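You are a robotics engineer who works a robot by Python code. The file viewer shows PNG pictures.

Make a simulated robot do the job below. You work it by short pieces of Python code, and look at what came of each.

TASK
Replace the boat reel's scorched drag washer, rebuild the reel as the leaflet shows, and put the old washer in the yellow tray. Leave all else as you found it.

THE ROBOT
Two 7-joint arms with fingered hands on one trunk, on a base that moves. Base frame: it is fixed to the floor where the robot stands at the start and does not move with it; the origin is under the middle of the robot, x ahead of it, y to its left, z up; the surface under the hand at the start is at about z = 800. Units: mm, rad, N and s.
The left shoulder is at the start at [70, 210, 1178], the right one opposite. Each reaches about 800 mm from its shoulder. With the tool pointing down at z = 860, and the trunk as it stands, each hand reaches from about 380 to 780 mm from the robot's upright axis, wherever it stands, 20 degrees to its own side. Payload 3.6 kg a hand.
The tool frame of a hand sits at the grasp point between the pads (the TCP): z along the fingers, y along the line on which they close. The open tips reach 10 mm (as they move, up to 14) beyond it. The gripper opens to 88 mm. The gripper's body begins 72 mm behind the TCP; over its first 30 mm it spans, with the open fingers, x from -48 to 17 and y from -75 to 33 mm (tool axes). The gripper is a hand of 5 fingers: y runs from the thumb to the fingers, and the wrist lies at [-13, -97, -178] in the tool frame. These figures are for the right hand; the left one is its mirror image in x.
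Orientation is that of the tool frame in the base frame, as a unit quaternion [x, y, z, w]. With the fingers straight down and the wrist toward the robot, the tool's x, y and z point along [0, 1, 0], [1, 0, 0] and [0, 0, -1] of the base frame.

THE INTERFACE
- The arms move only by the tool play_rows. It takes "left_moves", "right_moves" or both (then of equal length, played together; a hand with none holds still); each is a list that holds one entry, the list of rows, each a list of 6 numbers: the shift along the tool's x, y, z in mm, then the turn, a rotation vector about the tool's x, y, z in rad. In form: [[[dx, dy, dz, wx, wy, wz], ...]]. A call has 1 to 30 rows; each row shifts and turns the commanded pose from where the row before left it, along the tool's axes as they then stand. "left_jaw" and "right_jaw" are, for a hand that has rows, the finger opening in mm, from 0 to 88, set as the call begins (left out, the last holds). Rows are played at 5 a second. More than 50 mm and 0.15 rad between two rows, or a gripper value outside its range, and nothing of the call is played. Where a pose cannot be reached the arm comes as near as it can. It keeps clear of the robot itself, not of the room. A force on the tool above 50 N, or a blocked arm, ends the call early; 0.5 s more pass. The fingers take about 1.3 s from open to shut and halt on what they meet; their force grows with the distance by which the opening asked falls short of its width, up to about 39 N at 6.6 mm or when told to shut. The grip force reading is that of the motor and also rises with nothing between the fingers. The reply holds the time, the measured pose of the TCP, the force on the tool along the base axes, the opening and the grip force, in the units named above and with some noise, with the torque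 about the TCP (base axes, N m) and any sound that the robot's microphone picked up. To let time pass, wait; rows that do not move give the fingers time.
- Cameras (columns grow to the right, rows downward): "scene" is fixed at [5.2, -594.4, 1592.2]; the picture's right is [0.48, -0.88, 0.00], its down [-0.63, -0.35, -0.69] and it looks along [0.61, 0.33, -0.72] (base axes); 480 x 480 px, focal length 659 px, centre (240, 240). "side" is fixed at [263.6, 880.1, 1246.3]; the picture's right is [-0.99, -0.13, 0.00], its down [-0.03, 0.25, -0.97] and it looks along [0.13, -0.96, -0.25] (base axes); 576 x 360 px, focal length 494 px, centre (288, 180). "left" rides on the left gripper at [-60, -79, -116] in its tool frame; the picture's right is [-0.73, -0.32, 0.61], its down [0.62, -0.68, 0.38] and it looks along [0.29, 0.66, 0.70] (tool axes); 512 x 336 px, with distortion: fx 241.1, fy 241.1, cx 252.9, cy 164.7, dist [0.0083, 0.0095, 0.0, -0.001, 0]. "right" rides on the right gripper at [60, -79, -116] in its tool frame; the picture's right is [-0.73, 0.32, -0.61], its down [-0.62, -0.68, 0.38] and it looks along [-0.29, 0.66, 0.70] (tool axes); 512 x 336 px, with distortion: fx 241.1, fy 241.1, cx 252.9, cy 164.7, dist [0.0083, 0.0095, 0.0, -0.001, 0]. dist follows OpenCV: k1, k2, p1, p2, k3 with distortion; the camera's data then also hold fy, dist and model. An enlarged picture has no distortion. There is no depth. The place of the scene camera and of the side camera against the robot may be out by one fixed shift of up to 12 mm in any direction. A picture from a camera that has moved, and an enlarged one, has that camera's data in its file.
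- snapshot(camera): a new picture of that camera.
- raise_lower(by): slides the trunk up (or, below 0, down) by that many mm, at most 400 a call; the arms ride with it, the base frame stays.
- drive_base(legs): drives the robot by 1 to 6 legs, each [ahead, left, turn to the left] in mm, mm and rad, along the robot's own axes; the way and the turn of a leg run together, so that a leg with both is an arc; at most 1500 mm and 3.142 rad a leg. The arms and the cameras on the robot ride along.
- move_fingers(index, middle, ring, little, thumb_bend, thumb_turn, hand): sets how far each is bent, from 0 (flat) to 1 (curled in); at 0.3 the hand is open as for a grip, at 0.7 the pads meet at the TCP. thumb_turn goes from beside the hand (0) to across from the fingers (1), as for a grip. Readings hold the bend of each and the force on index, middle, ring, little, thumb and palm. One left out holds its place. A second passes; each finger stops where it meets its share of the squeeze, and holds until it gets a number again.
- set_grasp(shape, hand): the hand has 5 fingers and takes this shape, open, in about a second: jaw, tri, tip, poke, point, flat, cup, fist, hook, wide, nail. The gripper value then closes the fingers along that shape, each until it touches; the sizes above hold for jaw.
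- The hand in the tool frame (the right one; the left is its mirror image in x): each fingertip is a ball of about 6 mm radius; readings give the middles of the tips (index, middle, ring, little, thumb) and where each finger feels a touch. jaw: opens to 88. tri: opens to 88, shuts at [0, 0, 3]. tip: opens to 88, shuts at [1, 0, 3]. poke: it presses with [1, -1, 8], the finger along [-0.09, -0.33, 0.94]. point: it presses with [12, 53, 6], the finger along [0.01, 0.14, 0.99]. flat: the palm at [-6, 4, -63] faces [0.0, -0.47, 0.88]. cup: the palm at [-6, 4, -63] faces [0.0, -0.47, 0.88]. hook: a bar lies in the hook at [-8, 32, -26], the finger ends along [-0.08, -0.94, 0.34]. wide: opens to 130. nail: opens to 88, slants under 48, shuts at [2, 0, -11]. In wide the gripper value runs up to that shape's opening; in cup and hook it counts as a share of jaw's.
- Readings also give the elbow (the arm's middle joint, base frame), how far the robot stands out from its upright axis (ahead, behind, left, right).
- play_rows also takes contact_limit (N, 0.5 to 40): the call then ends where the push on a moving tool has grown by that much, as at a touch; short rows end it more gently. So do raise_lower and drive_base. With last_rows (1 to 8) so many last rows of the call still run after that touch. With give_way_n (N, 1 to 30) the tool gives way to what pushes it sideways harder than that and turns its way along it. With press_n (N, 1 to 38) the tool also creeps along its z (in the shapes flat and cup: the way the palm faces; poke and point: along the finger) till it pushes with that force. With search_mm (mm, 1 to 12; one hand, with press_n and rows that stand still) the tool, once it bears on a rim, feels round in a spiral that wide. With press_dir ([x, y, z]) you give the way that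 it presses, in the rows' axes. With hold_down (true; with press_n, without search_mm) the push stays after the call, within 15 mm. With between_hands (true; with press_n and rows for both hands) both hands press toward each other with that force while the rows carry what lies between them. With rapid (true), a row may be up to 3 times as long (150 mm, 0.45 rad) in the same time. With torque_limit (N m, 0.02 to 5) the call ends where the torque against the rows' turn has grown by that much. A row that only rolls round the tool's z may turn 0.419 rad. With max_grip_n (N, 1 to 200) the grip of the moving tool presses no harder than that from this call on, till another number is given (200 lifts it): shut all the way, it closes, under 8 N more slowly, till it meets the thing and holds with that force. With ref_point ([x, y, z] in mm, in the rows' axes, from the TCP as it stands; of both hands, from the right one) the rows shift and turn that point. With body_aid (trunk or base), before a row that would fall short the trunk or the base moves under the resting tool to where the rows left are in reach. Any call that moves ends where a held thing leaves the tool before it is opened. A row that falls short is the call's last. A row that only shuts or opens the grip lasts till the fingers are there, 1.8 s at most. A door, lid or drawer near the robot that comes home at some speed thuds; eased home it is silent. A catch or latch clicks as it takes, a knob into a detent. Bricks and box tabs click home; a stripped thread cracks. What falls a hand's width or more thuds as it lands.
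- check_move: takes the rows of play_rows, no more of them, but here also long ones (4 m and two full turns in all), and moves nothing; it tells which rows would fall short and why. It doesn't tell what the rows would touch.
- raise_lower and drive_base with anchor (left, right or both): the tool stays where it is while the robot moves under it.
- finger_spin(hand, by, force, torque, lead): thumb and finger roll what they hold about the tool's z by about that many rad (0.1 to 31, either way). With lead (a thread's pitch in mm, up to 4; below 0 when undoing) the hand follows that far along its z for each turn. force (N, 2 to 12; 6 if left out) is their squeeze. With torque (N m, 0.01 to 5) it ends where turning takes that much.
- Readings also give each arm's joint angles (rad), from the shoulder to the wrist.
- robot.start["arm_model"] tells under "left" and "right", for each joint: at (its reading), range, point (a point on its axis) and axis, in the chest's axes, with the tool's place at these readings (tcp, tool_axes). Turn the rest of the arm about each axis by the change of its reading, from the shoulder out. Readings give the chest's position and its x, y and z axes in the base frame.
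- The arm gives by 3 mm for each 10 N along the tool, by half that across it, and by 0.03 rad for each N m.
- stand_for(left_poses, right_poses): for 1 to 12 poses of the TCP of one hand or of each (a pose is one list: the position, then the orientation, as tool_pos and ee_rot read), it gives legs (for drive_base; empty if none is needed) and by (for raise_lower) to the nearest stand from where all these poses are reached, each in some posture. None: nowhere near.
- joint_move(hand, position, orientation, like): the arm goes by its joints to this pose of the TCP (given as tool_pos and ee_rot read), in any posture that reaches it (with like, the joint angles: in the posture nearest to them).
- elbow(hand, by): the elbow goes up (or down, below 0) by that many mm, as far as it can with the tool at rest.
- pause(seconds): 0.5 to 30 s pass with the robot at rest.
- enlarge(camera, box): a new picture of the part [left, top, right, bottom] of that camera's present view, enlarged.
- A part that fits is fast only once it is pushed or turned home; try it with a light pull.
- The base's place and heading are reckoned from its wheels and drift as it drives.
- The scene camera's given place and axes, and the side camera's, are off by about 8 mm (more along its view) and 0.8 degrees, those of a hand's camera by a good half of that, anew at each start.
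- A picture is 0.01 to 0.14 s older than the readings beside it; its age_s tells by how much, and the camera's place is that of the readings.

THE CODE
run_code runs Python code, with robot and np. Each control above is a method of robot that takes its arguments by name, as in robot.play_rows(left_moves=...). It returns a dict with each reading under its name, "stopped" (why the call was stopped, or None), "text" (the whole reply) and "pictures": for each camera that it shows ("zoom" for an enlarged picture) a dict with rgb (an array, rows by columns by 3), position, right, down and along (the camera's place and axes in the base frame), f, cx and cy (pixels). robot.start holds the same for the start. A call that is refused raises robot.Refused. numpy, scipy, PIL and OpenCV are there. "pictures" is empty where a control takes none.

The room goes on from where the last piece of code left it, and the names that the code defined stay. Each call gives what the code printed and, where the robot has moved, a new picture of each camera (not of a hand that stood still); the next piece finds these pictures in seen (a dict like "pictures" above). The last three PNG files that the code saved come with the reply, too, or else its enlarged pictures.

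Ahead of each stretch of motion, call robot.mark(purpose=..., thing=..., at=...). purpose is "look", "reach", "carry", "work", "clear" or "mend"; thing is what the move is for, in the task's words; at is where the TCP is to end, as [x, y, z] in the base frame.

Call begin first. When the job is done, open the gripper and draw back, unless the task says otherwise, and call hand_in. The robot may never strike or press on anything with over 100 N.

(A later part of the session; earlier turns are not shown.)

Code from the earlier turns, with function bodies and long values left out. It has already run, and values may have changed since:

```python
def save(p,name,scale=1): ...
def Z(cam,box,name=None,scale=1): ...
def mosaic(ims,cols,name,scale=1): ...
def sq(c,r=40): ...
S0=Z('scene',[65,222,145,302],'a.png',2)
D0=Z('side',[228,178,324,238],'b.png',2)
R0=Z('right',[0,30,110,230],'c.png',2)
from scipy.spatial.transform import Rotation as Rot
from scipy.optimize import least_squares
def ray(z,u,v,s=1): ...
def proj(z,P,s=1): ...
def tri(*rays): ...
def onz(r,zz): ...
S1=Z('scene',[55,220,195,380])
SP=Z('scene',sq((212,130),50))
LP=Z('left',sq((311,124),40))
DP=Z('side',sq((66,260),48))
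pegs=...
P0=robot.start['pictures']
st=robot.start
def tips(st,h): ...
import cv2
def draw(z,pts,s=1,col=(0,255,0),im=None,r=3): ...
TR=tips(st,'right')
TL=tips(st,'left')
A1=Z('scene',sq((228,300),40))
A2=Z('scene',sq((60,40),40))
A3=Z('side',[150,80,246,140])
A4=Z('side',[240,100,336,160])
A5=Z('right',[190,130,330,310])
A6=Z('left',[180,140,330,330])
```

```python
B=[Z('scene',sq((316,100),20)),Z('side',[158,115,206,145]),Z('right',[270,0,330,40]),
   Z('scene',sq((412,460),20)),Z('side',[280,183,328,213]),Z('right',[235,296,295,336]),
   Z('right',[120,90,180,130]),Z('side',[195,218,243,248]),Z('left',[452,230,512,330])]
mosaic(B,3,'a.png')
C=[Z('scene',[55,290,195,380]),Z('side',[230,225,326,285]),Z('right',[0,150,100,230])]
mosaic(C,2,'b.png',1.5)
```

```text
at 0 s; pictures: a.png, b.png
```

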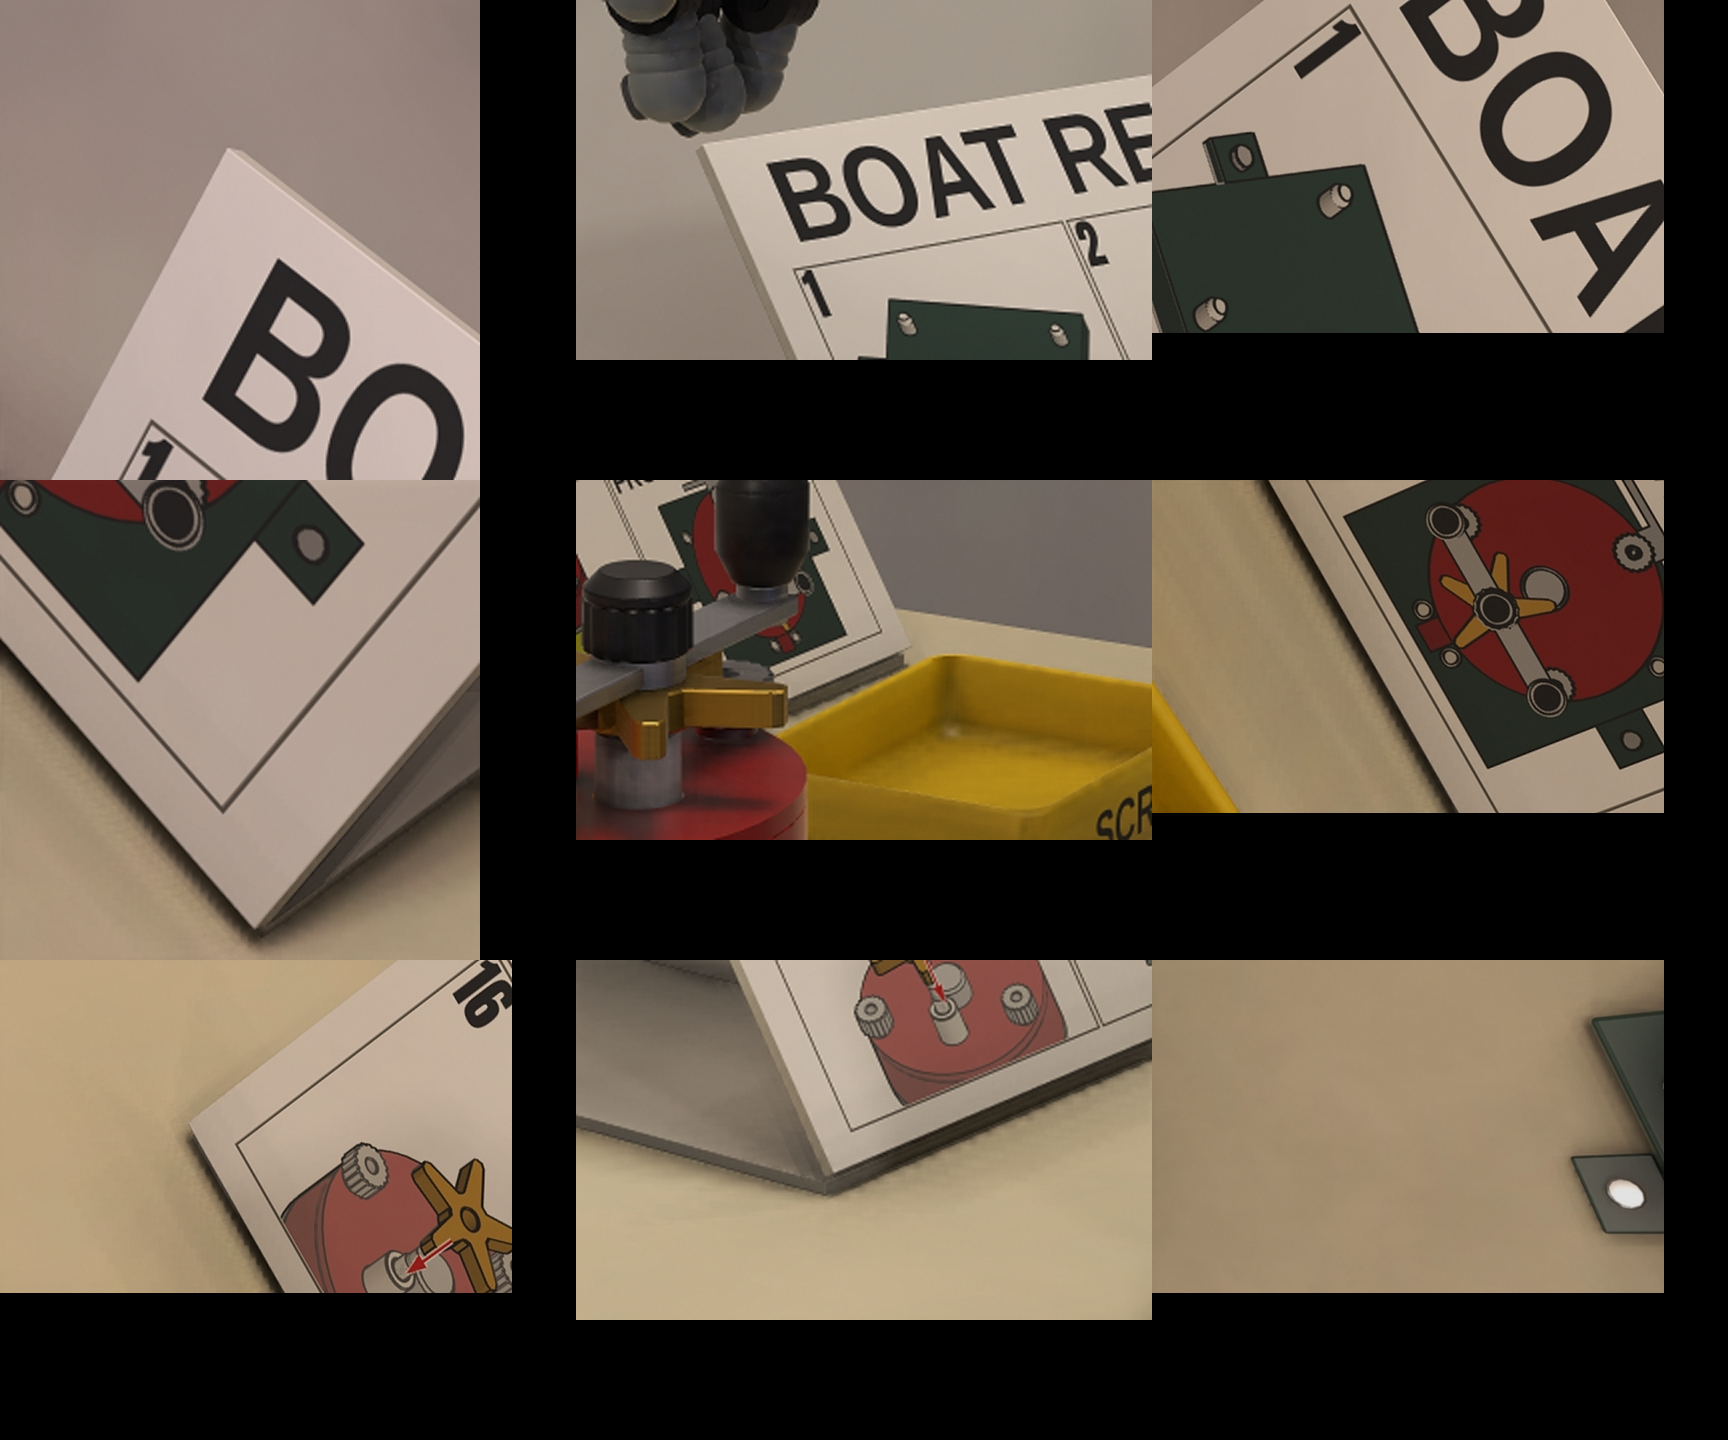

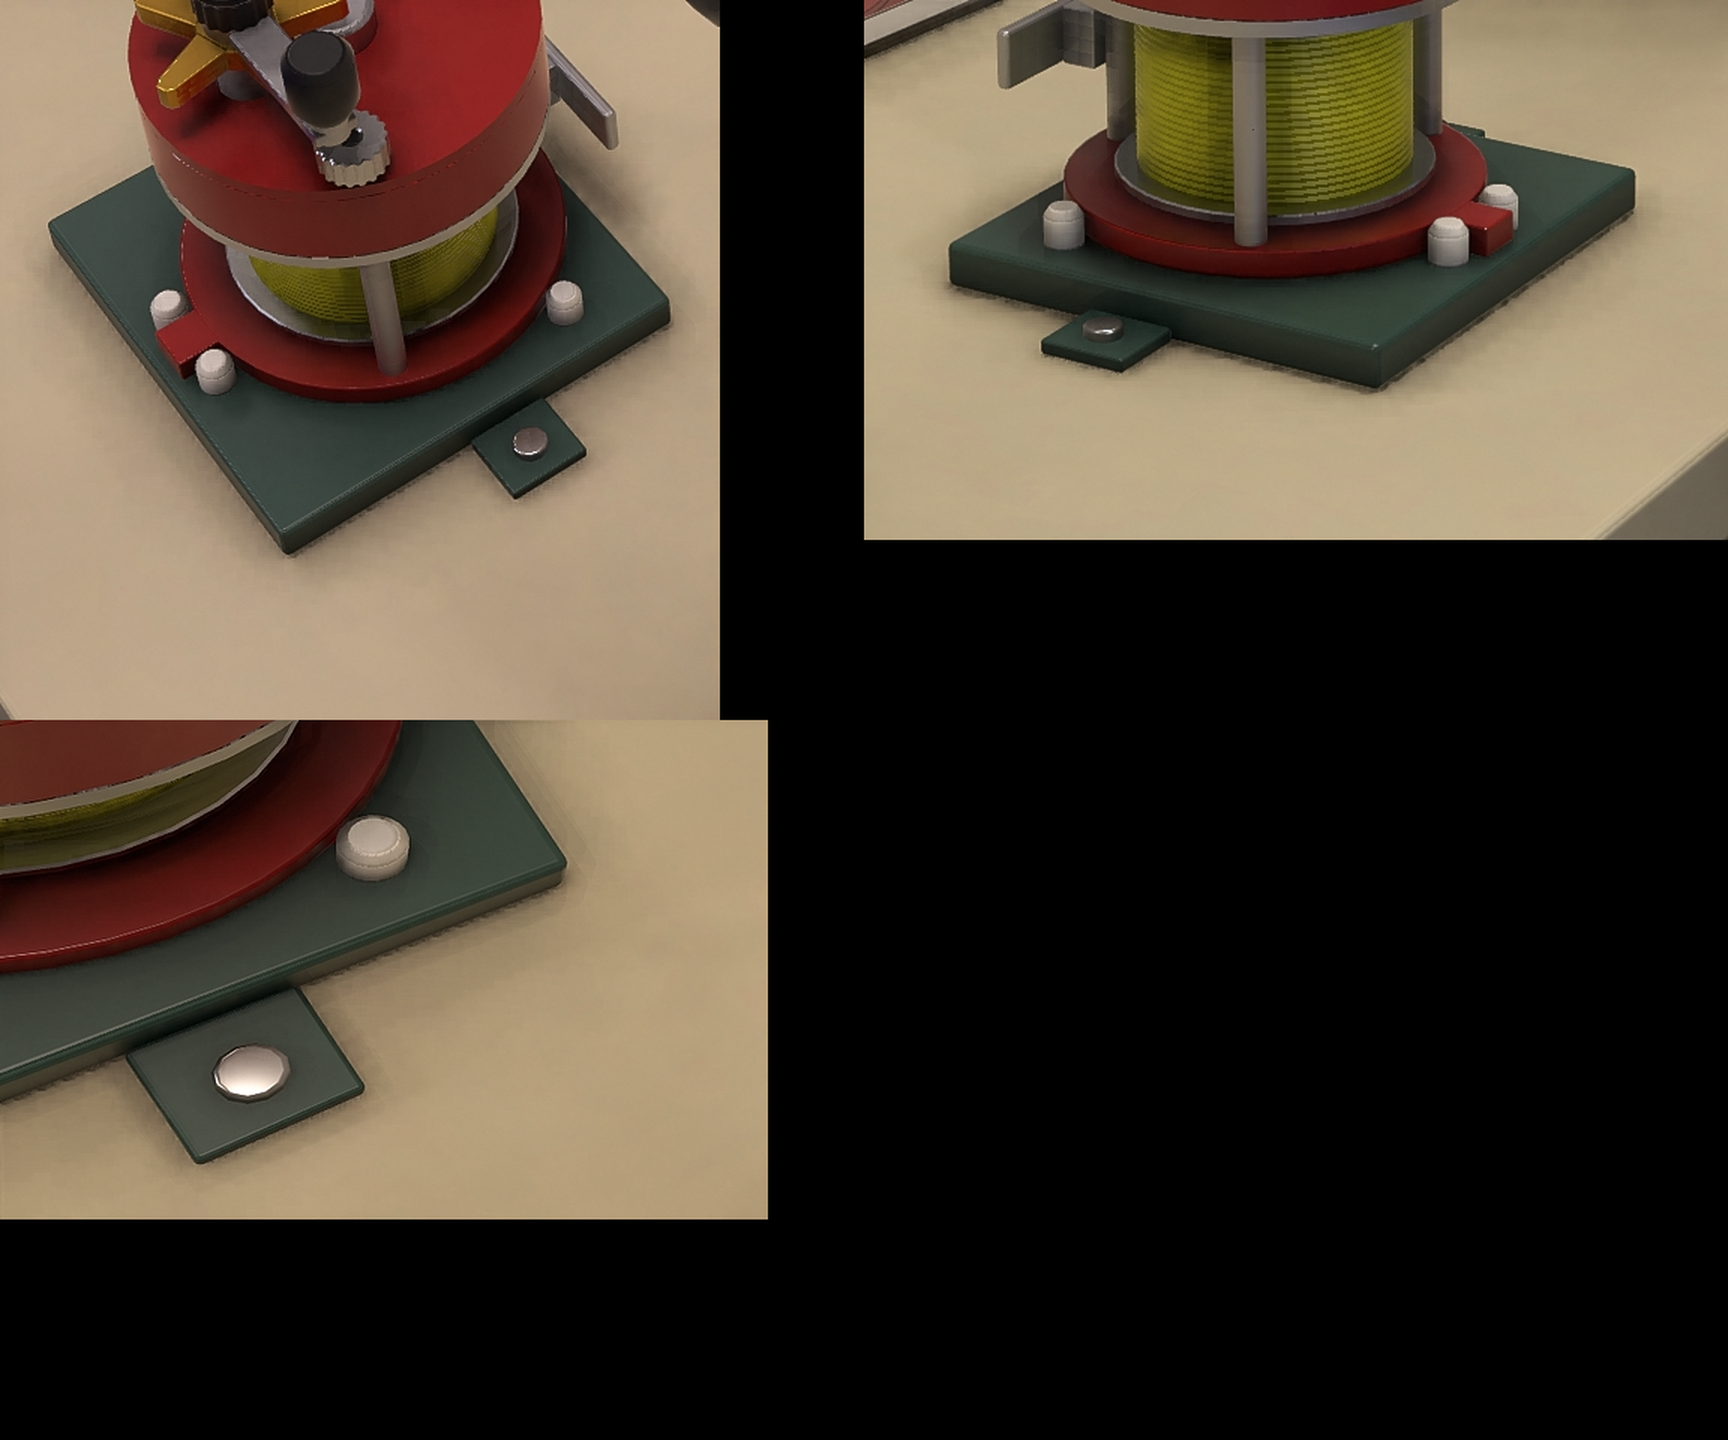

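```python
OBS=[];KNOWN={};LEVEL=[]
def camname(z):
    p=np.array(z['position'])
    if np.linalg.norm(p-[5.2,-594.4,1592.2])<2: return 'scene'
    if np.linalg.norm(p-[263.6,880.1,1246.3])<2: return 'side'
    return z['cam']
def add(z,pid,u,v,s=1,cam=None,sig=1.2):
    cam=cam or camname(z)
    Rm=np.stack([z['right'],z['down'],z['along']],1).astype(float)
    OBS.append(dict(cam=cam,pid=pid,R=Rm,p=np.array(z['position'],float),xy=np.array([(u/s-z['cx'])/z['f'],(v/s-z['cy'])/z['f']]),sig=sig/s/z['f'],t=z.get('t',0)))
CAL={c:np.zeros(6) for c in ('scene','side','right','left')}
PTS={}
def corr(cam,Rm,p,c=None):
    c=CAL[cam] if c is None else c
    return Rm@Rot.from_rotvec(c[3:]).as_matrix(), p+Rm@c[:3]
def fix(z,cam=None):
    cam=cam or camname(z)
    Rm,p=corr(cam,np.stack([z['right'],z['down'],z['along']],1).astype(float),np.array(z['position'],float))
    y=dict(z); y.update(position=p,right=Rm[:,0],down=Rm[:,1],along=Rm[:,2],cam=cam); return y
def bundle(verbose=True):
    cams=list(CAL); ids=sorted({o['pid'] for o in OBS})
    init=[]
    for i in ids:
        if i in KNOWN: init.append(KNOWN[i][0]); continue
        if i in PTS: init.append(PTS[i]); continue
        rs=[]
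        for o in OBS:
            if o['pid']==i:
                Rm,p=corr(o['cam'],o['R'],o['p']); d=Rm@np.r_[o['xy'],1]; rs.append((p,d/np.linalg.norm(d)))
        init.append(tri(*rs)[0] if len(rs)>1 else onz(rs[0],815))
    x0=np.r_[np.concatenate([CAL[c] for c in cams]),np.concatenate(init)]
    ix={i:k for k,i in enumerate(ids)}
    OR=np.array([o['R'] for o in OBS]);Op=np.array([o['p'] for o in OBS]);Oxy=np.array([o['xy'] for o in OBS]);Os=np.array([o['sig'] for o in OBS])
    Oc=np.array([cams.index(o['cam']) for o in OBS]);Oi=np.array([ix[o['pid']] for o in OBS]);hand=Oc>=2
    def res(x,raw=False):
        c=x[:24].reshape(4,6);P=x[24:].reshape(-1,3)
        dR=Rot.from_rotvec(c[:,3:]).as_matrix()
        Rm=OR@dR[Oc];p=Op+np.einsum('nij,nj->ni',OR,c[Oc,:3])
        q=np.einsum('nji,nj->ni',Rm,P[Oi]-p)
        e=(q[:,:2]/q[:,2:]-Oxy)*q[:,2:]
        if raw: return e
        sg=np.sqrt((Os*q[:,2])**2+np.where(hand,0.3**2+(0.0012*q[:,2])**2,0.15**2))
        out=[(e/sg[:,None]).ravel()]
        out+= [(c[:2]/[9,9,12,.012,.012,.012]).ravel(),(c[2:]/[4,4,5,.007,.007,.007]).ravel()]
        for i,(k,sg) in KNOWN.items():
            if i in ix: out.append((P[ix[i]]-k)/sg)
        for g in LEVEL:
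            zz=np.array([P[ix[i],2] for i in g if i in ix]); out.append((zz-zz.mean())/0.2)
        return np.concatenate(out)
    s=least_squares(res,x0,x_scale=np.r_[np.tile([1,1,1,.002,.002,.002],4),np.ones(len(x0)-24)],loss='soft_l1',f_scale=2)
    for k,c in enumerate(cams): CAL[c]=s.x[k*6:k*6+6]
    cov=np.linalg.pinv(s.jac.T@s.jac); sd=np.sqrt(np.diag(cov))
    for i in ids: PTS[i]=s.x[24+3*ix[i]:27+3*ix[i]]
    e=res(s.x,True)
    if verbose:
        for k,c in enumerate(cams): print(c,CAL[c][:3],np.degrees(CAL[c][3:]),'sd',sd[k*6:k*6+3],np.degrees(sd[k*6+3:k*6+6]))
        for i in ids:
            if verbose is True or any(i.startswith(v) for v in verbose):
                print(i,PTS[i],'sd',sd[24+3*ix[i]:27+3*ix[i]],[ (o['cam'][:2],round(float(np.linalg.norm(e[k])),1)) for k,o in enumerate(OBS) if o['pid']==i])
for z in (R0,A5,B[2],B[5],B[6],C[2]): z['cam']='right'
for z in (LP,A6,B[8]): z['cam']='left'
nm=['index','middle','ring','little','thumb']
for k in range(5):
    KNOWN['r0'+nm[k]]=(TR[k],1.0);KNOWN['l0'+nm[k]]=(TL[k],1.0)
add(A1,'r0thumb',243,283,sig=4);add(A2,'l0index',337,243,sig=4);add(A2,'l0middle',288,232,sig=4);add(A2,'l0ring',236,200,sig=4)
add(A3,'l0thumb',436,255,sig=2);add(A3,'l0little',82,203,sig=2);add(A4,'r0thumb',422,245,sig=2);add(A4,'r0index',194,245,sig=2)
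add(A5,'r0index',535,80,2,sig=4);add(A5,'r0middle',581,120,2,sig=4);add(A5,'r0ring',637,152,2,sig=4);add(A5,'r0thumb',354,582,2,sig=6)
add(A6,'l0index',468,66,2,sig=4);add(A6,'l0middle',421,110,2,sig=4);add(A6,'l0ring',367,142,2,sig=4);add(A6,'l0thumb',660,597,2,sig=6)
add(S0,'cap',408,436,2);add(D0,'cap',685,149,2)
add(S0,'knobR',617,637,2);add(D0,'knobR',808,46,2)
add(S0,'knobL',183,130,2);add(D0,'knobL',549,159,2)
add(S0,'nutR',700,833,2,sig=3);add(D0,'nutR',778,248,2,sig=3)
add(S1,'nutF',313,91,sig=2);add(D0,'nutF',359,256,2);add(R0,'nutF',186,128,2)
for k,(a,b,c) in enumerate(pegs):
    add(SP,'peg%d'%k,*a);add(LP,'peg%d'%k,*b,sig=2);add(DP,'peg%d'%k,*c)
add(SP,'brdA',321,371);add(LP,'brdA',402,623-480,sig=2);add(DP,'brdA',980-576,619-480)
add(SP,'brdB',21,215);add(LP,'brdB',154,781-480,sig=2);add(DP,'brdB',800-576,724-480)
add(SP,'brdC',174,106);add(LP,'brdC',106,666-480,sig=2);add(DP,'brdC',656-576,703-480)
add(B[0],'lf1',152,422);add(B[1],'lf1',794-576,269);add(B[2],'lf1',1350-1152,7)
add(B[0],'lftop',228,149);add(B[1],'lftop',704-576,145)
add(B[3],'lfbr',223,810-480);add(B[4],'lfbr',881-576,631-480)
add(B[3],'lfg',138,681-480);add(B[4],'lfg',846-576,635-480);add(B[5],'lfg',1488-1152,768-480)
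add(B[6],'lfbl',237,1144-960);add(B[7],'lfbl',852-576,1131-960)
add(B[8],'scrL',1626-1152,1193-960,sig=2);add(C[1],'scrL',1103-864,326,1.5)
add(B[8],'bFL',1592-1152,1020-960,sig=2);add(C[1],'bFL',950-864,245,1.5)
add(C[0],'bNL',50,222,1.5);add(C[1],'bNL',1378-864,347,1.5)
add(C[0],'bNR',286,534,1.5);add(C[1],'bNR',1634-864,172,1.5)
add(C[0],'bFR',669,302,1.5);add(C[2],'bFR',567,862-720,1.5)
add(C[0],'scrR',530,441,1.5);add(C[2],'scrR',251,1072-720,1.5)
add(C[0],'pinFR',564,292,1.5);add(C[2],'pinFR',374,836-720,1.5)
add(C[0],'pinNL',168,300,1.5);add(C[1],'pinNL',1448-864,223,1.5)
add(C[0],'pinNR',213,360,1.5);add(C[1],'pinNR',1499-864,189,1.5)
LEVEL[:]=[['peg%d'%k for k in range(6)],['brdA','brdB','brdC'],['scrL','scrR'],['bFL','bNL','bNR','bFR'],['pinFR','pinNL','pinNR'],['knobL','knobR'],['nutR','nutF'],['lfbr','lfbl']]
bundle()
```

```text
scene [10.16 -5.24 10.45] [-0.7   0.23 -0.34] sd [2.9  1.8  2.29] [0.12 0.19 0.12]
side [-9.4   2.6  14.13] [ 0.26 -0.29  0.15] sd [2.59 2.42 3.25] [0.11 0.13 0.15]
right [ 0.69  1.2  -5.98] [-0.08 -0.3   0.34] sd [1.   0.83 0.85] [0.16 0.22 0.12]
left [-1.91 -2.16  2.01] [ 0.46 -0.25 -0.08] sd [0.93 1.   1.09] [0.2  0.16 0.24]
bFL [ 526.25 -141.38  811.73] sd [1.08 1.42 1.18] [('le', 0.7), ('si', 0.2)]
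bFR [ 475.22 -261.52  811.71] sd [1.08 0.82 1.19] [('sc', 0.3), ('ri', 0.5)]
bNL [411.85 -93.1  811.83] sd [0.97 0.95 1.17] [('sc', 0.3), ('si', 0.2)]
bNR [ 361.57 -213.27  811.63] sd [0.94 0.92 1.17] [('sc', 0.2), ('si', 0.4)]
brdA [ 833.71 -129.85  807.9 ] sd [1.64 1.22 1.5 ] [('sc', 0.4), ('le', 0.9), ('si', 0.6)]
brdB [858.05  22.86 807.99] sd [1.69 1.41 1.5 ] [('sc', 0.4), ('le', 1.5), ('si', 0.1)]
brdC [952.62   8.54 807.99] sd [2.01 1.53 1.52] [('sc', 0.2), ('le', 1.0), ('si', 0.2)]
cap [ 426.43 -170.24  950.93] sd [0.66 0.73 0.8 ] [('sc', 0.0), ('si', 0.0)]
knobL [ 444.45 -127.59  960.16] sd [0.66 0.74 0.78] [('sc', 0.0), ('si', 0.0)]
knobR [ 408.84 -212.23  960.2 ] sd [0.66 0.74 0.78] [('sc', 0.0), ('si', 0.1)]
l0index [ 618.16  -17.52 1121.19] sd [0.84 0.77 0.78] [('sc', 0.2), ('le', 0.6)]
l0little [ 615.99   24.09 1139.07] sd [0.83 0.97 0.69] [('si', 0.1)]
l0middle [ 618.66   -3.07 1120.07] sd [0.83 0.8  0.79] [('sc', 0.7), ('le', 0.8)]
l0ring [ 618.84   11.45 1123.37] sd [0.85 0.81 0.79] [('sc', 0.2), ('le', 0.8)]
l0thumb [ 517.87  -11.84 1120.7 ] sd [0.76 0.86 0.77] [('si', 0.6), ('le', 1.9)]
lf1 [ 726.1  -320.15 1038.66] sd [1.09 0.76 0.91] [('sc', 0.0), ('si', 0.1), ('ri', 0.4)]
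lfbl [ 609.22 -260.05  811.93] sd [1.05 0.95 1.17] [('ri', 0.0), ('si', 0.0)]
lfbr [ 427.28 -616.64  811.94] sd [1.25 1.54 1.19] [('sc', 0.0), ('si', 0.0)]
lfg [ 435.12 -604.44  814.09] sd [1.24 1.5  1.22] [('sc', 0.0), ('si', 0.0), ('ri', 0.3)]
lftop [ 743.86 -319.06 1065.02] sd [1.13 0.79 0.93] [('sc', 0.1), ('si', 0.2)]
nutF [ 493.47 -198.39  919.87] sd [0.71 0.77 0.83] [('sc', 2.0), ('si', 0.1), ('ri', 0.2)]
nutR [ 415.37 -211.9   920.02] sd [0.77 0.83 0.86] [('sc', 0.3), ('si', 0.7)]
peg0 [ 862.91 -106.35  821.85] sd [1.68 1.26 1.47] [('sc', 0.2), ('le', 0.6), ('si', 0.4)]
peg1 [ 908.1  -113.59  821.86] sd [1.84 1.32 1.48] [('sc', 0.0), ('le', 0.8), ('si', 0.4)]
peg2 [870.61 -57.01 821.84] sd [1.69 1.32 1.47] [('sc', 0.2), ('le', 1.4), ('si', 0.1)]
peg3 [915.74 -64.51 821.84] sd [1.85 1.37 1.48] [('sc', 0.1), ('le', 0.8), ('si', 0.1)]
peg4 [878.1   -7.96 821.79] sd [1.71 1.38 1.47] [('sc', 0.2), ('le', 0.9), ('si', 0.3)]
peg5 [923.66 -14.94 821.84] sd [1.86 1.44 1.48] [('sc', 0.1), ('le', 0.7), ('si', 0.3)]
pinFR [ 457.28 -239.13  822.59] sd [1.   0.8  1.15] [('sc', 0.1), ('ri', 0.2)]
pinNL [ 401.58 -145.39  822.57] sd [0.92 0.89 1.13] [('sc', 0.1), ('si', 0.1)]
pinNR [ 391.6  -168.59  822.63] sd [0.91 0.89 1.13] [('sc', 0.1), ('si', 0.1)]
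r0index [ 489.43 -377.6  1024.92] sd [0.75 0.78 0.71] [('si', 0.1), ('ri', 0.1)]
r0middle [ 490.31 -391.75 1024.02] sd [0.88 0.8  0.86] [('ri', 0.2)]
r0ring [ 491.08 -405.99 1026.92] sd [0.9  0.82 0.86] [('ri', 0.4)]
r0thumb [ 390.23 -382.98 1025.62] sd [0.74 0.78 0.73] [('sc', 0.3), ('si', 1.1), ('ri', 1.4)]
scrL [ 480.78 -108.55  806.84] sd [1.05 1.63 1.38] [('le', 0.2), ('si', 0.1)]
scrR [ 419.74 -251.46  806.88] sd [1.03 0.88 1.41] [('sc', 0.2), ('ri', 0.3)]
at 0 s; pictures: none, as the robot has not moved
```

```python
sc=fix(P0['scene']);sd_=fix(P0['side'])
print('edge',onz(ray(sc,0,640,2),800),onz(ray(sc,212,958,2),800))
print('edge side',onz(ray(sd_,402,208),800),onz(ray(sd_,210,358),800))
print('teal border',onz(ray(sc,378,150,2),800),onz(ray(sc,280,190,2),800))
print('tray',[onz(ray(sc,*p,2),822) for p in [(595,785),(501,858),(712,908)]])
print('rail',onz(ray(sc,380,150,2),800),onz(ray(sc,570,295,2),800))
print('pointer',onz(ray(sd_,50,356),800))
lf=fix(P0['left'],'left')
print('teal left', onz(ray(lf,245,140),800),onz(ray(lf,245,330),800))
print('leaflet foot', onz(ray(sd_,163,222),800),onz(ray(sd_,215,237),800))
print('leg',onz(ray(sc,90,835,2),0))
# top-down mosaics
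def topdown(z,zz,xr=(250,1000),yr=(-700,300),res=1.0):
    xs=np.arange(xr[1],xr[0],-res);ys=np.arange(yr[1],yr[0],-res)
    X,Y=np.meshgrid(xs,ys,indexing='ij');P=np.stack([X,Y,np.full_like(X,zz)],-1)
    uv=proj(z,P).astype(np.float32)
    return cv2.remap(np.asarray(z['rgb']).astype(np.uint8),uv[...,0],uv[...,1],cv2.INTER_CUBIC)
mosaic([topdown(sc,800),topdown(sd_,800)],1,'a.png')
def down(yaw):  # yaw: direction of tool y in the base frame
    y=np.array([np.cos(yaw),np.sin(yaw),0]);z=np.array([0,0,-1.]);return Rot.from_matrix(np.stack([np.cross(y,z),y,z],1))
def pose(p,yaw): return [float(v) for v in p]+down(yaw).as_quat().tolist()
for yaw in (-23,0,20,40,67):
    a=np.radians(yaw)
    r=robot.stand_for(right_poses=[pose([426,-170,990],a),pose([426,-170,890],a),pose([863,-106,815],a),pose([870,-57,815],a),pose([878,-8,815],a),pose([380,-500,830],a)])
    print(yaw,r['text'])
```

```text
edge [354.8  -16.49 800.  ] [ 237.99 -296.35  800.  ]
edge side [ 134.58 -561.58  800.  ] [482.01 237.57 800.  ]
teal border [1036.67   83.62  800.  ] [924.42 132.16 800.  ]
tray [array([ 447.4 , -453.27,  822.  ]), array([ 371.96, -424.06,  822.  ]), array([ 405.82, -552.35,  822.  ])]
rail [1037.73   81.76  800.  ] [ 918.49 -203.44  800.  ]
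pointer [723.64 264.61 800.  ]
teal left [1011.01  100.45  800.  ] [591.58 274.84 800.  ]
leaflet foot [ 789.46 -350.54  800.  ] [ 616.69 -257.39  800.  ]
leg [514.92 249.77   0.  ]
-23 legs: [[150.0, 225.0, 0.0], [0.0, 0.0, 0.524]]
by: -200.0
0 legs: [[225.0, 225.0, 0.0], [0.0, 0.0, 0.262]]
by: -200.0
20 legs: [[225.0, 225.0, 0.0]]
by: -200.0
40 legs: [[150.0, 150.0, 0.0], [0.0, 0.0, 0.262]]
by: -200.0
67 legs: None
by: None
at 0 s; pictures: scene, side, a.png
```

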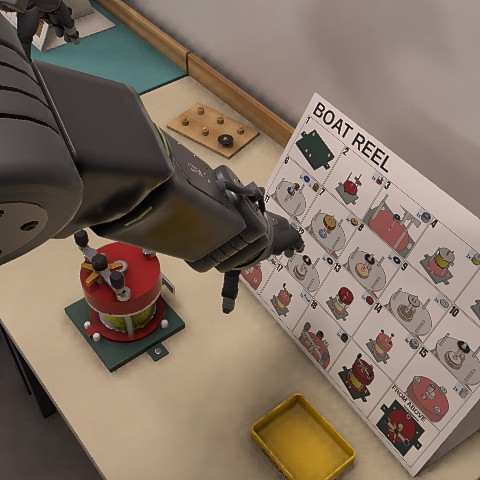

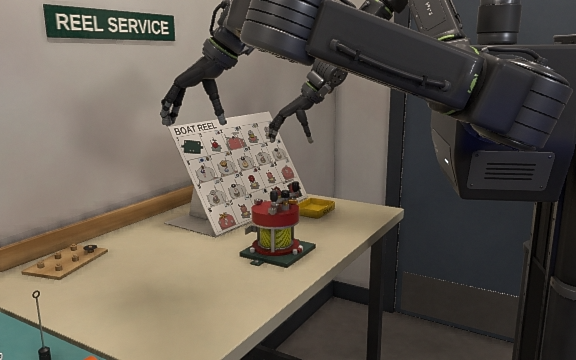

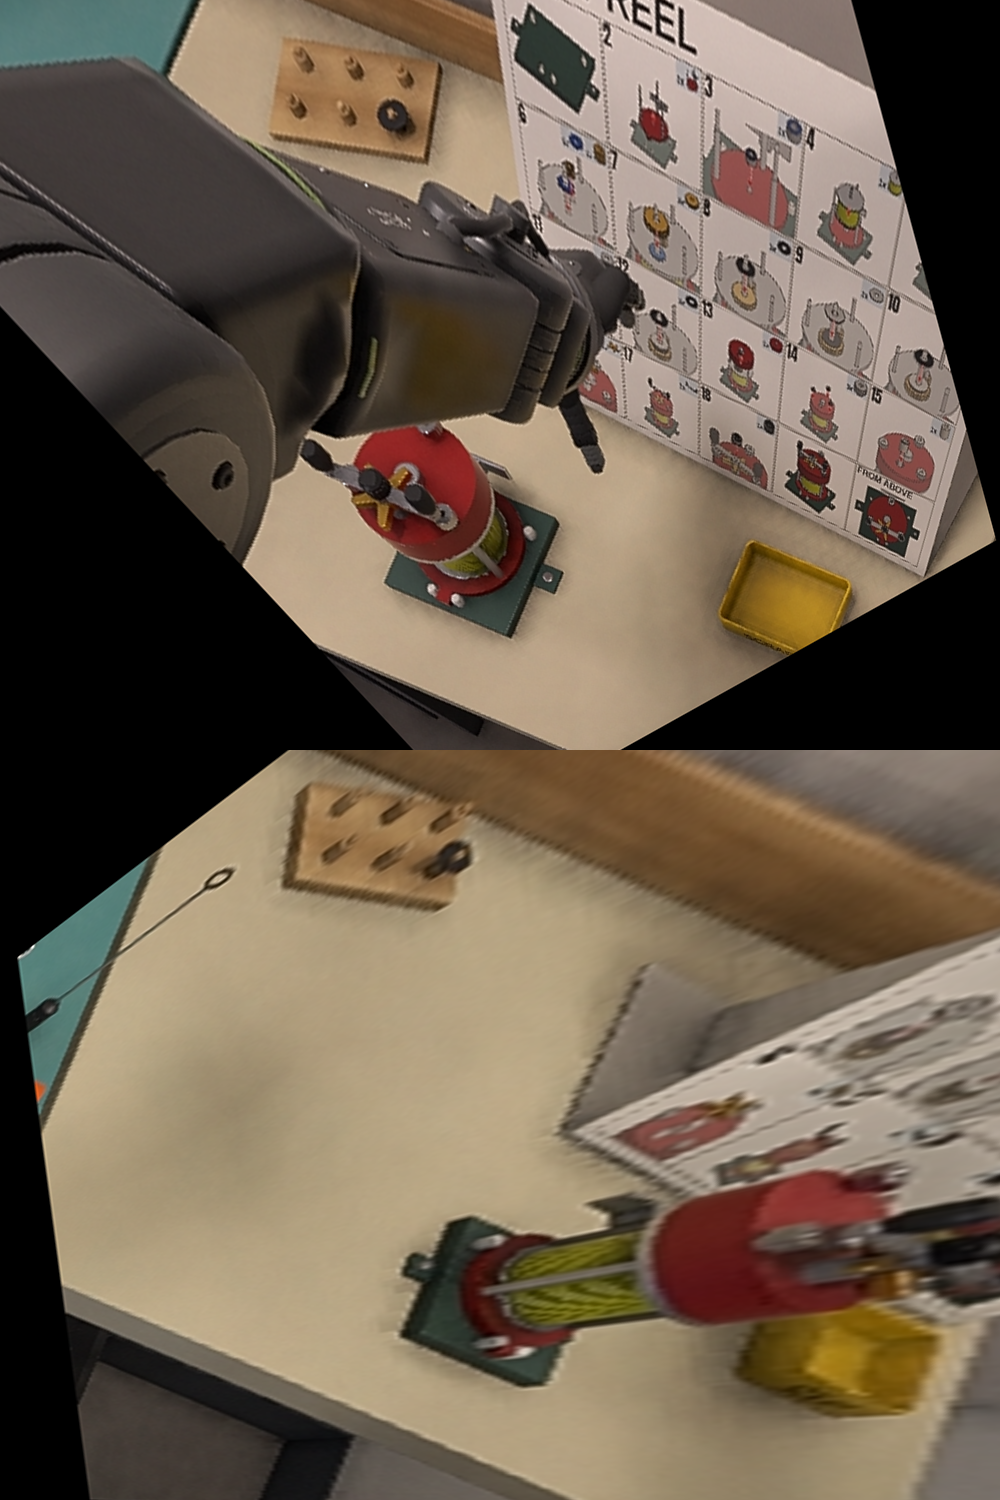

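```python
AM=robot.start['arm_model']
def rotm(a,t):
    K=np.array([[0,-a[2],a[1]],[a[2],0,-a[0]],[-a[1],a[0],0]]);return np.eye(3)+np.sin(t)*K+(1-np.cos(t))*K@K
AMn={h:dict(at=np.array(m['at']),ax=np.array(m['axis'])/np.linalg.norm(m['axis'],axis=1)[:,None],pt=np.array(m['point']),tcp=np.array(m['tcp']),R=np.array(m['tool_axes']).T,rg=np.array(m['range'])) for h,m in AM.items()}
def fk(h,q,full=False):
    m=AMn[h];R=np.eye(3);t=np.zeros(3);pts=[];axs=[]
    for i in range(7):
        pts.append(R@m['pt'][i]+t);axs.append(R@m['ax'][i])
        Ri=rotm(m['ax'][i],q[i]-m['at'][i]);t=t+R@(m['pt'][i]-Ri@m['pt'][i]);R=R@Ri
    p=R@m['tcp']+t
    if full: return p,R@m['R'],np.array(pts),np.array(axs)
    return p,R@m['R']
def ik(h,p,R,q0,it=60,center=0.15):
    m=AMn[h];q=np.array(q0,float);lo,hi=m['rg'].T;mid=(lo+hi)/2;hw=(hi-lo)/2
    for k in range(it):
        pp,RR,pts,axs=fk(h,q,True)
        e=np.r_[(p-pp)/300,Rot.from_matrix(R@RR.T).as_rotvec()]
        J=np.vstack([np.cross(axs,pp-pts).T/300,axs.T])
        Jp=J.T@np.linalg.inv(J@J.T+2e-3*np.eye(6))
        g=-((q-mid)/hw)**5
        dq=Jp@e+(center if k<it-8 else 0)*(np.eye(7)-np.linalg.pinv(J)@J)@g
        n=np.abs(dq).max()
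        if n>0.4: dq*=0.4/n
        q=np.clip(q+dq,lo,hi)
    pp,RR=fk(h,q)
    return q,np.linalg.norm(p-pp)+300*np.linalg.norm(Rot.from_matrix(R@RR.T).as_rotvec()),np.min(np.minimum(q-lo,hi-q))
def tochest(P,yaw,stand):
    x,y,th,zc=stand;Rz=rotm([0,0,1],-th)
    return Rz@(np.array(P,float)-[x,y,zc]),down(yaw-th).as_matrix()
qL=np.array(st['left_joint angles']);qR=np.array(st['right_joint angles'])
nT=np.array([np.cos(np.radians(-23)),np.sin(np.radians(-23))]);tT=np.array([-nT[1],nT[0]])
def ev(h,stand,P,yaws):
    out=[]
    for yw in yaws:
        p,R=tochest(P,np.radians(yw),stand)
        best=None
        for q0 in ([qL,[1.0,0.8,-1.0,1.6,1.3,-0.8,0.8]] if h=='left' else [qR,[1.0,0.8,1.0,1.6,-1.3,0.8,-0.8]]):
            q,e,mg=ik(h,p,R,q0,40)
            if e<3 and (best is None or mg>best): best=mg
        out.append('  - ' if best is None else '%4.2f'%best)
    return ' '.join(out)
import time;t0=time.time()
yaws=[-135,-113,-90,-68,-45,-23,0,22,45,67,90]
print(yaws)
for h,(u,v,hd,zc) in [('left',(70,150,-25,1130)),('left',(100,50,-25,1130)),('right',(70,330,15,1130)),('right',(0,0,23,1178))]:
    xy=u*nT+v*tT;stand=(xy[0],xy[1],np.radians(hd-23),zc);print(h,u,v,hd,zc,xy)
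    for nme,P in [('cap',[426,-170,990]),('wash',[426,-170,895]),('peg0',[863,-106,815]),('peg4',[878,-8,815]),('tray',[389,-488,825])]:
        print('  %5s'%nme,ev(h,stand,P,yaws))
print(time.time()-t0)
```

```text
[-135, -113, -90, -68, -45, -23, 0, 22, 45, 67, 90]
left 70 150 -25 1130 [123.05 110.72]
    cap 0.41 0.33 0.22 0.19 0.20 0.17 0.14 0.07   -    -    - 
   wash 0.48 0.34 0.24 0.20 0.13 0.13 0.14 0.13 0.03   -    - 
   peg0   -    -    -  0.64 0.73 0.56 0.33 0.16   -    -    - 
   peg4   -    -  0.27 0.64 0.79 0.63 0.38 0.18 0.04   -    - 
   tray   -    -    -    -    -    -    -    -    -    -    - 
left 100 50 -25 1130 [111.59   6.95]
    cap 0.16 0.03   -    -    -    -  0.07 0.17 0.09 0.00   - 
   wash 0.18 0.04   -    -    -    -  0.03   -    -    -    - 
   peg0   -    -  0.30 0.65 0.79 0.63 0.38 0.17 0.04   -    - 
   peg4   -    -  0.19 0.60 0.85 0.76 0.49 0.25 0.07   -    - 
   tray 0.40 0.49 0.49 0.36 0.19 0.05   -    -    -    -    - 
right 70 330 15 1130 [193.38 276.42]
    cap 0.03 0.08   -    -    -    -    -  0.03 0.15 0.25 0.17
   wash 0.03 0.09   -    -    -    -  0.10 0.22 0.24 0.31 0.37
   peg0   -    -    -    -  0.23 0.16 0.25   -    -    -    - 
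   peg4   -    -    -    -  0.14 0.12 0.17   -    -    -    - 
   tray 0.39 0.33 0.69 0.71 0.60 0.69 0.47   -    -    -    - 
right 0 0 23 1178 [0. 0.]
    cap   -    -    -    -    -  0.05 0.09 0.12 0.23 0.04 0.15
   wash   -    -    -    -    -  0.00 0.06 0.20 0.17 0.05 0.08
   peg0   -    -    -    -    -    -    -    -    -    -    - 
   peg4   -    -    -    -    -    -    -    -    -    -    - 
   tray 0.19 0.21 0.13 0.17 0.48 0.56 0.67 0.54 0.33 0.12   - 
12.955715417861938
at 0 s; pictures: none, as the robot has not moved
```

```python
z=Z('side',[288,100,576,360],'a.png',2);zf=fix(z)
def ony(r,yy):
    o,d=r;return o+d*(yy-o[1])/d[1]
z2=Z('scene',[0,300,180,480],'b.png',2)
for p in [(432,128),(440,160),(465,198),(550,200),(540,205),(525,350)]:
    print(p,ony(ray(sd_,*p),0),ony(ray(sd_,*p),120))
```

```text
(432, 128) [ 146.8     0.   1117.92] [ 164.47  120.   1134.82]
(440, 160) [ 129.67    0.   1062.41] [ 149.7   120.   1086.99]
(465, 198) [ 82.49   0.   995.49] [ 109.04  120.   1029.31]
(550, 200) [-57.88   0.   997.04] [ -11.93  120.   1030.65]
(540, 205) [-42.76   0.   987.49] [   1.1   120.   1022.41]
(525, 350) [-48.68   0.   705.34] [ -4.   120.   779.26]
at 0 s; pictures: a.png, b.png
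```

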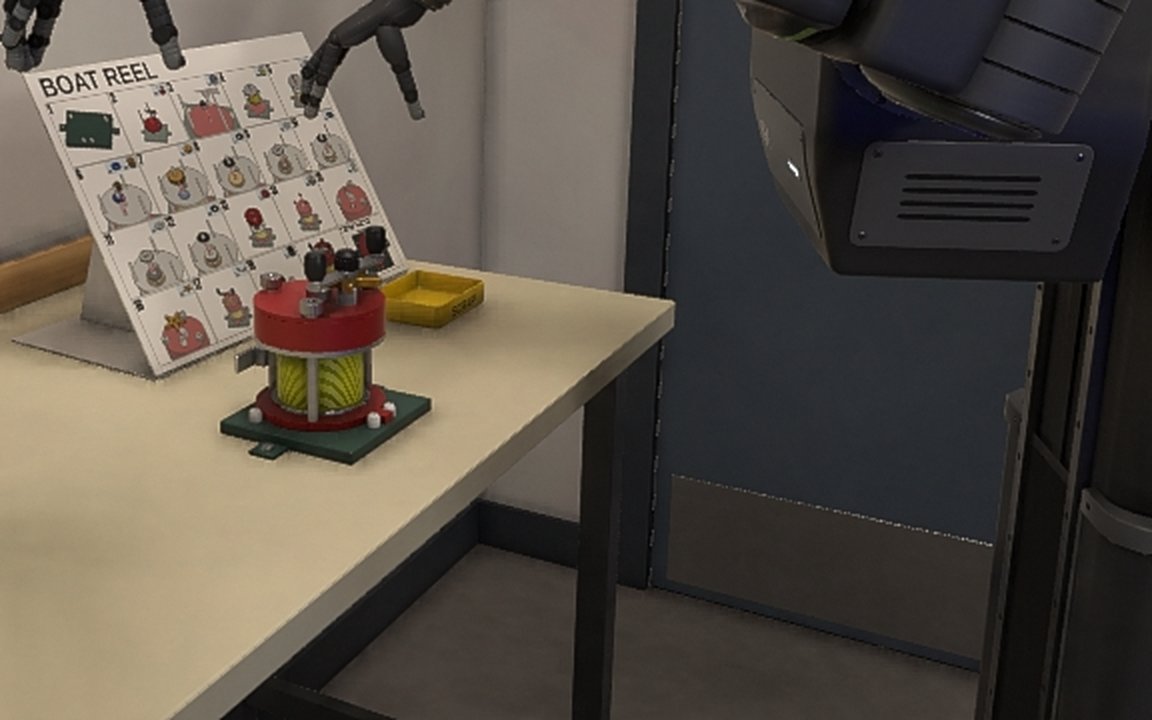

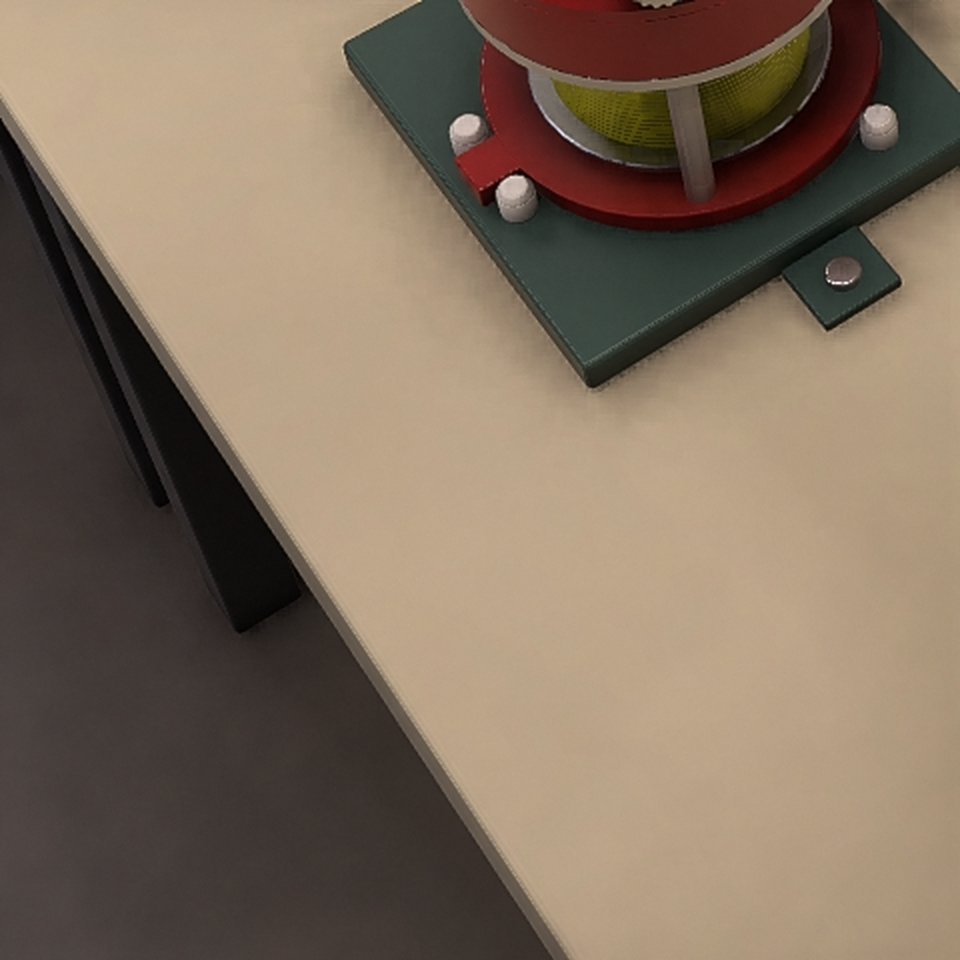

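```python
def rv(a,t): return Rot.from_rotvec(np.asarray(t)[...,None]*a).as_matrix()
def ang(a,u,v):
    u=u-(u@a)[...,None]*a;v=v-(v@a)[...,None]*a
    return np.arctan2(np.cross(u,v)@a,np.sum(u*v,-1))
def dec(R,a1,a2,a3,sgn):
    Ra=R@a3;c=Ra@a1;A=a1@a3;Bq=a1@np.cross(a2,a3)
    t2=np.arctan2(Bq,A)+sgn*np.arccos(np.clip(c/np.hypot(A,Bq),-1,1))
    R2=rv(a2,t2);t1=ang(a1,R2@a3,Ra)
    t3=ang(a3,np.einsum('nji,j->ni',R,a1),np.einsum('nji,j->ni',R2,a1))
    return np.stack([t1,t2,t3],1)
PSI=np.linspace(-np.pi,np.pi,72,endpoint=False)
TAB={}
for h,m in AMn.items():
    S=m['pt'][1];W0=m['pt'][5];q4=np.linspace(0.35,m['rg'][3,1],200)
    W=m['pt'][3]+rv(m['ax'][3],q4-m['at'][3])@(W0-m['pt'][3])
    TAB[h]=(q4,np.linalg.norm(W-S,axis=1))
print(TAB['left'][1][[0,20,40,-1]])
def aik(h,p,R):
    m=AMn[h];S=m['pt'][1];W0=m['pt'][5];Rd=R@m['R'].T;W=p+Rd@(W0-m['tcp']);d=np.linalg.norm(W-S)
    q4s,ds=TAB[h]
    if d>ds[0] or d<ds[-1]: return np.zeros((0,7)),np.zeros((0,3)),np.zeros(0)
    q4=np.interp(d,ds[::-1],q4s[::-1]);R4=rotm(m['ax'][3],q4-m['at'][3])
    w=m['pt'][3]+R4@(W0-m['pt'][3])-S;w/=np.linalg.norm(w);u=(W-S)/d
    ax=np.cross(w,u);R0=rotm(ax/np.linalg.norm(ax),np.arccos(np.clip(w@u,-1,1)))
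    Rs=rv(u,PSI)@R0;Rw=np.transpose(Rs@R4,(0,2,1))@Rd
    Q=[]
    for s1 in (1,-1):
        a=dec(Rs,*m['ax'][:3],s1)
        for s2 in (1,-1):
            Q.append(np.c_[a,np.full(len(a),q4-m['at'][3]),dec(Rw,*m['ax'][4:],s2)]+m['at'])
    Q=np.vstack(Q);mid=m['rg'].mean(1);Q=(Q-mid+np.pi)%(2*np.pi)-np.pi+mid
    E=np.tile(S+Rs@(m['pt'][3]-S),(4,1));mg=np.minimum(Q-m['rg'][:,0],m['rg'][:,1]-Q).min(1)
    k=mg>0
    return Q[k],E[k],mg[k]
def marg(h,stand,P,yw):
    Q,E,mg=aik(h,*tochest(P,np.radians(yw),stand))
    sg=1 if h=='left' else -1
    k=(E[:,1]*sg>120)&(Q[:,4]>0)&(E[:,2]>-150)
    return mg[k].max() if k.any() else -1
p,R=fk('left',qL);Q,E,mg=aik('left',p,R);print(len(Q),Q[np.argmin(np.abs(Q-qL).sum(1))],qL)
def table(h,u,v,hd,zcs,items,yaws=[-135,-113,-90,-68,-45,-23,0,22,45,67,90]):
    xy=u*nT+v*tT;print(h,u,v,hd,xy,'yaws',yaws)
    for nme,P in items:
        for zc in zcs:
            print('  %5s %d'%(nme,zc),' '.join(('%4.2f'%x if x>0 else '  - ') for x in [marg(h,(xy[0],xy[1],np.radians(hd-23),zc),P,y) for y in yaws]))
items=[('cap',[426,-170,975]),('wash',[426,-170,895]),('peg0',[863,-106,815]),('peg4',[878,-8,815]),('tray',[395,-475,825])]
t0=time.time();table('left',70,100,-25,[1080,1178,1280],items);print(time.time()-t0)
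```

```text
[598.95 590.35 574.78 240.57]
26 [ 1.93  0.29 -1.65  1.56  1.29 -1.41  1.3 ] [ 1.93  0.29 -1.65  1.56  1.29 -1.41  1.3 ]
left 70 100 -25 [103.51  64.7 ] yaws [-135, -113, -90, -68, -45, -23, 0, 22, 45, 67, 90]
    cap 1080 0.38 0.24 0.13 0.08 0.10 0.18 0.22 0.17 0.07   -    - 
    cap 1178 0.35 0.21 0.10 0.04 0.06 0.15 0.19 0.16 0.08   -  0.02
    cap 1280 0.44 0.31 0.20 0.15 0.15 0.11 0.08   -    -  0.05 0.09
   wash 1080 0.35 0.21 0.09 0.04 0.06 0.14 0.22 0.18 0.11   -    - 
   wash 1178 0.41 0.28 0.17 0.12 0.14 0.14 0.10 0.01   -  0.02 0.08
   wash 1280 0.60 0.47 0.37 0.32 0.13 0.07 0.04   -    -  0.07 0.10
   peg0 1080   -    -    -  0.65 0.72 0.62 0.41 0.30 0.38   -    - 
   peg0 1178   -    -    -  0.56 0.88 0.74 0.55 0.38   -    -    - 
   peg0 1280   -    -    -    -    -  0.48 0.37   -    -    -    - 
   peg4 1080   -    -  0.24 0.60 0.73 0.64 0.44 0.28 0.39 0.25   - 
   peg4 1178   -    -    -  0.64 0.90 0.82 0.60 0.42 0.46   -    - 
   peg4 1280   -    -    -    -  0.45 0.71 0.74 0.56   -    -    - 
   tray 1080   -  0.33 0.36 0.31   -    -    -    -    -    -    - 
   tray 1178   -  0.21 0.28 0.24   -    -    -    -    -    -    - 
   tray 1280   -    -    -    -    -    -    -    -    -    -    - 
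0.316469669342041
at 0 s; pictures: none, as the robot has not moved
```

```python
res=[];t0=time.time()
for h in ('left','right'):
  for u in (0,40,80):
    for v in ((0,60,120,180,240) if h=='left' else (200,280,360,440)):
      for hd in ((-60,-45,-30,-15,0,15) if h=='left' else (-15,0,15,30,45,60)):
        xy=u*nT+v*tT
        for zc in (1060,1140):
            s=(xy[0],xy[1],np.radians(hd-23),zc)
            pg=min(max(marg(h,s,P,y) for y in (-45,-23,0)) for P in ([863,-106,815],[878,-8,815]))
            if pg<0.1: continue
            a=min(marg(h,s,[426,-170,z],y) for y in (-23,) for z in (895,975))
            b=np.mean([max(0,min(marg(h,s,[426,-170,z],y) for z in (895,975))) for y in (-90,-68,-45,-23,0,22,45)])
            tr=max(marg(h,s,[400,-470,825],y) for y in (-90,-68,-45,-23))
            res.append((h,u,v,hd,zc,round(pg,2),round(a,2),round(b,2),round(tr,2)))
print(time.time()-t0)
for h in ('left','right'):
    for r in sorted([r for r in res if r[0]==h and r[8]>0],key=lambda r:-r[6]-r[7])[:10]: print(r)
    print()
    for r in sorted([r for r in res if r[0]==h],key=lambda r:-r[6]-r[7])[:6]: print(r)
    print()
```

```text
11.949576616287231
('left', 40, 60, -15, 1060, np.float64(0.64), np.float64(0.23), np.float64(0.19), np.float64(0.22))
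('left', 0, 120, -30, 1060, np.float64(0.64), np.float64(0.19), np.float64(0.16), np.float64(0.37))
('left', 0, 120, -30, 1140, np.float64(0.46), np.float64(0.17), np.float64(0.15), np.float64(0.27))
('left', 40, 120, -30, 1060, np.float64(0.71), np.float64(0.2), np.float64(0.12), np.float64(0.44))
('left', 80, 240, -45, 1060, np.float64(0.59), np.float64(0.19), np.float64(0.12), np.float64(0.39))
('left', 80, 60, -15, 1060, np.float64(0.71), np.float64(0.14), np.float64(0.13), np.float64(0.27))
('left', 80, 240, -45, 1140, np.float64(0.79), np.float64(0.15), np.float64(0.12), np.float64(0.28))
('left', 40, 120, -30, 1140, np.float64(0.83), np.float64(0.15), np.float64(0.11), np.float64(0.39))
('left', 80, 60, -15, 1140, np.float64(0.78), np.float64(0.14), np.float64(0.1), np.float64(0.24))
('left', 0, 60, -30, 1060, np.float64(0.66), np.float64(0.12), np.float64(0.08), np.float64(0.64))

('left', 40, 120, -15, 1060, np.float64(0.6), np.float64(0.32), np.float64(0.25), -1)
('left', 40, 180, -15, 1060, np.float64(0.45), np.float64(0.3), np.float64(0.27), -1)
('left', 80, 60, 0, 1060, np.float64(0.41), np.float64(0.34), np.float64(0.21), -1)
('left', 80, 120, -15, 1060, np.float64(0.69), np.float64(0.33), np.float64(0.19), -1)
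('left', 80, 240, -30, 1060, np.float64(0.63), np.float64(0.28), np.float64(0.23), -1)
('left', 0, 240, -30, 1060, np.float64(0.43), np.float64(0.25), np.float64(0.25), -1)

('right', 40, 440, 15, 1060, np.float64(0.62), np.float64(0.33), np.float64(0.26), np.float64(0.79))
('right', 80, 440, 0, 1060, np.float64(0.42), np.float64(0.29), np.float64(0.26), np.float64(0.66))
('right', 0, 440, 30, 1060, np.float64(0.63), np.float64(0.3), np.float64(0.24), np.float64(0.45))
('right', 40, 440, 30, 1140, np.float64(0.79), np.float64(0.33), np.float64(0.21), np.float64(0.51))
('right', 80, 440, 15, 1140, np.float64(0.75), np.float64(0.24), np.float64(0.21), np.float64(0.86))
('right', 80, 440, 30, 1140, np.float64(0.81), np.float64(0.29), np.float64(0.15), np.float64(0.73))
('right', 40, 440, 30, 1060, np.float64(0.68), np.float64(0.26), np.float64(0.16), np.float64(0.7))
('right', 80, 440, 15, 1060, np.float64(0.69), np.float64(0.24), np.float64(0.18), np.float64(0.78))
('right', 0, 360, 45, 1140, np.float64(0.79), np.float64(0.26), np.float64(0.15), np.float64(0.68))
('right', 0, 360, 30, 1140, np.float64(0.43), np.float64(0.2), np.float64(0.2), np.float64(0.82))

('right', 0, 440, 30, 1140, np.float64(0.35), np.float64(0.38), np.float64(0.28), -1)
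('right', 40, 440, 15, 1060, np.float64(0.62), np.float64(0.33), np.float64(0.26), np.float64(0.79))
('right', 80, 440, 0, 1060, np.float64(0.42), np.float64(0.29), np.float64(0.26), np.float64(0.66))
('right', 0, 440, 30, 1060, np.float64(0.63), np.float64(0.3), np.float64(0.24), np.float64(0.45))
('right', 40, 440, 30, 1140, np.float64(0.79), np.float64(0.33), np.float64(0.21), np.float64(0.51))
('right', 0, 440, 45, 1140, np.float64(0.75), np.float64(0.2), np.float64(0.25), -1)
at 0 s; pictures: none, as the robot has not moved
```

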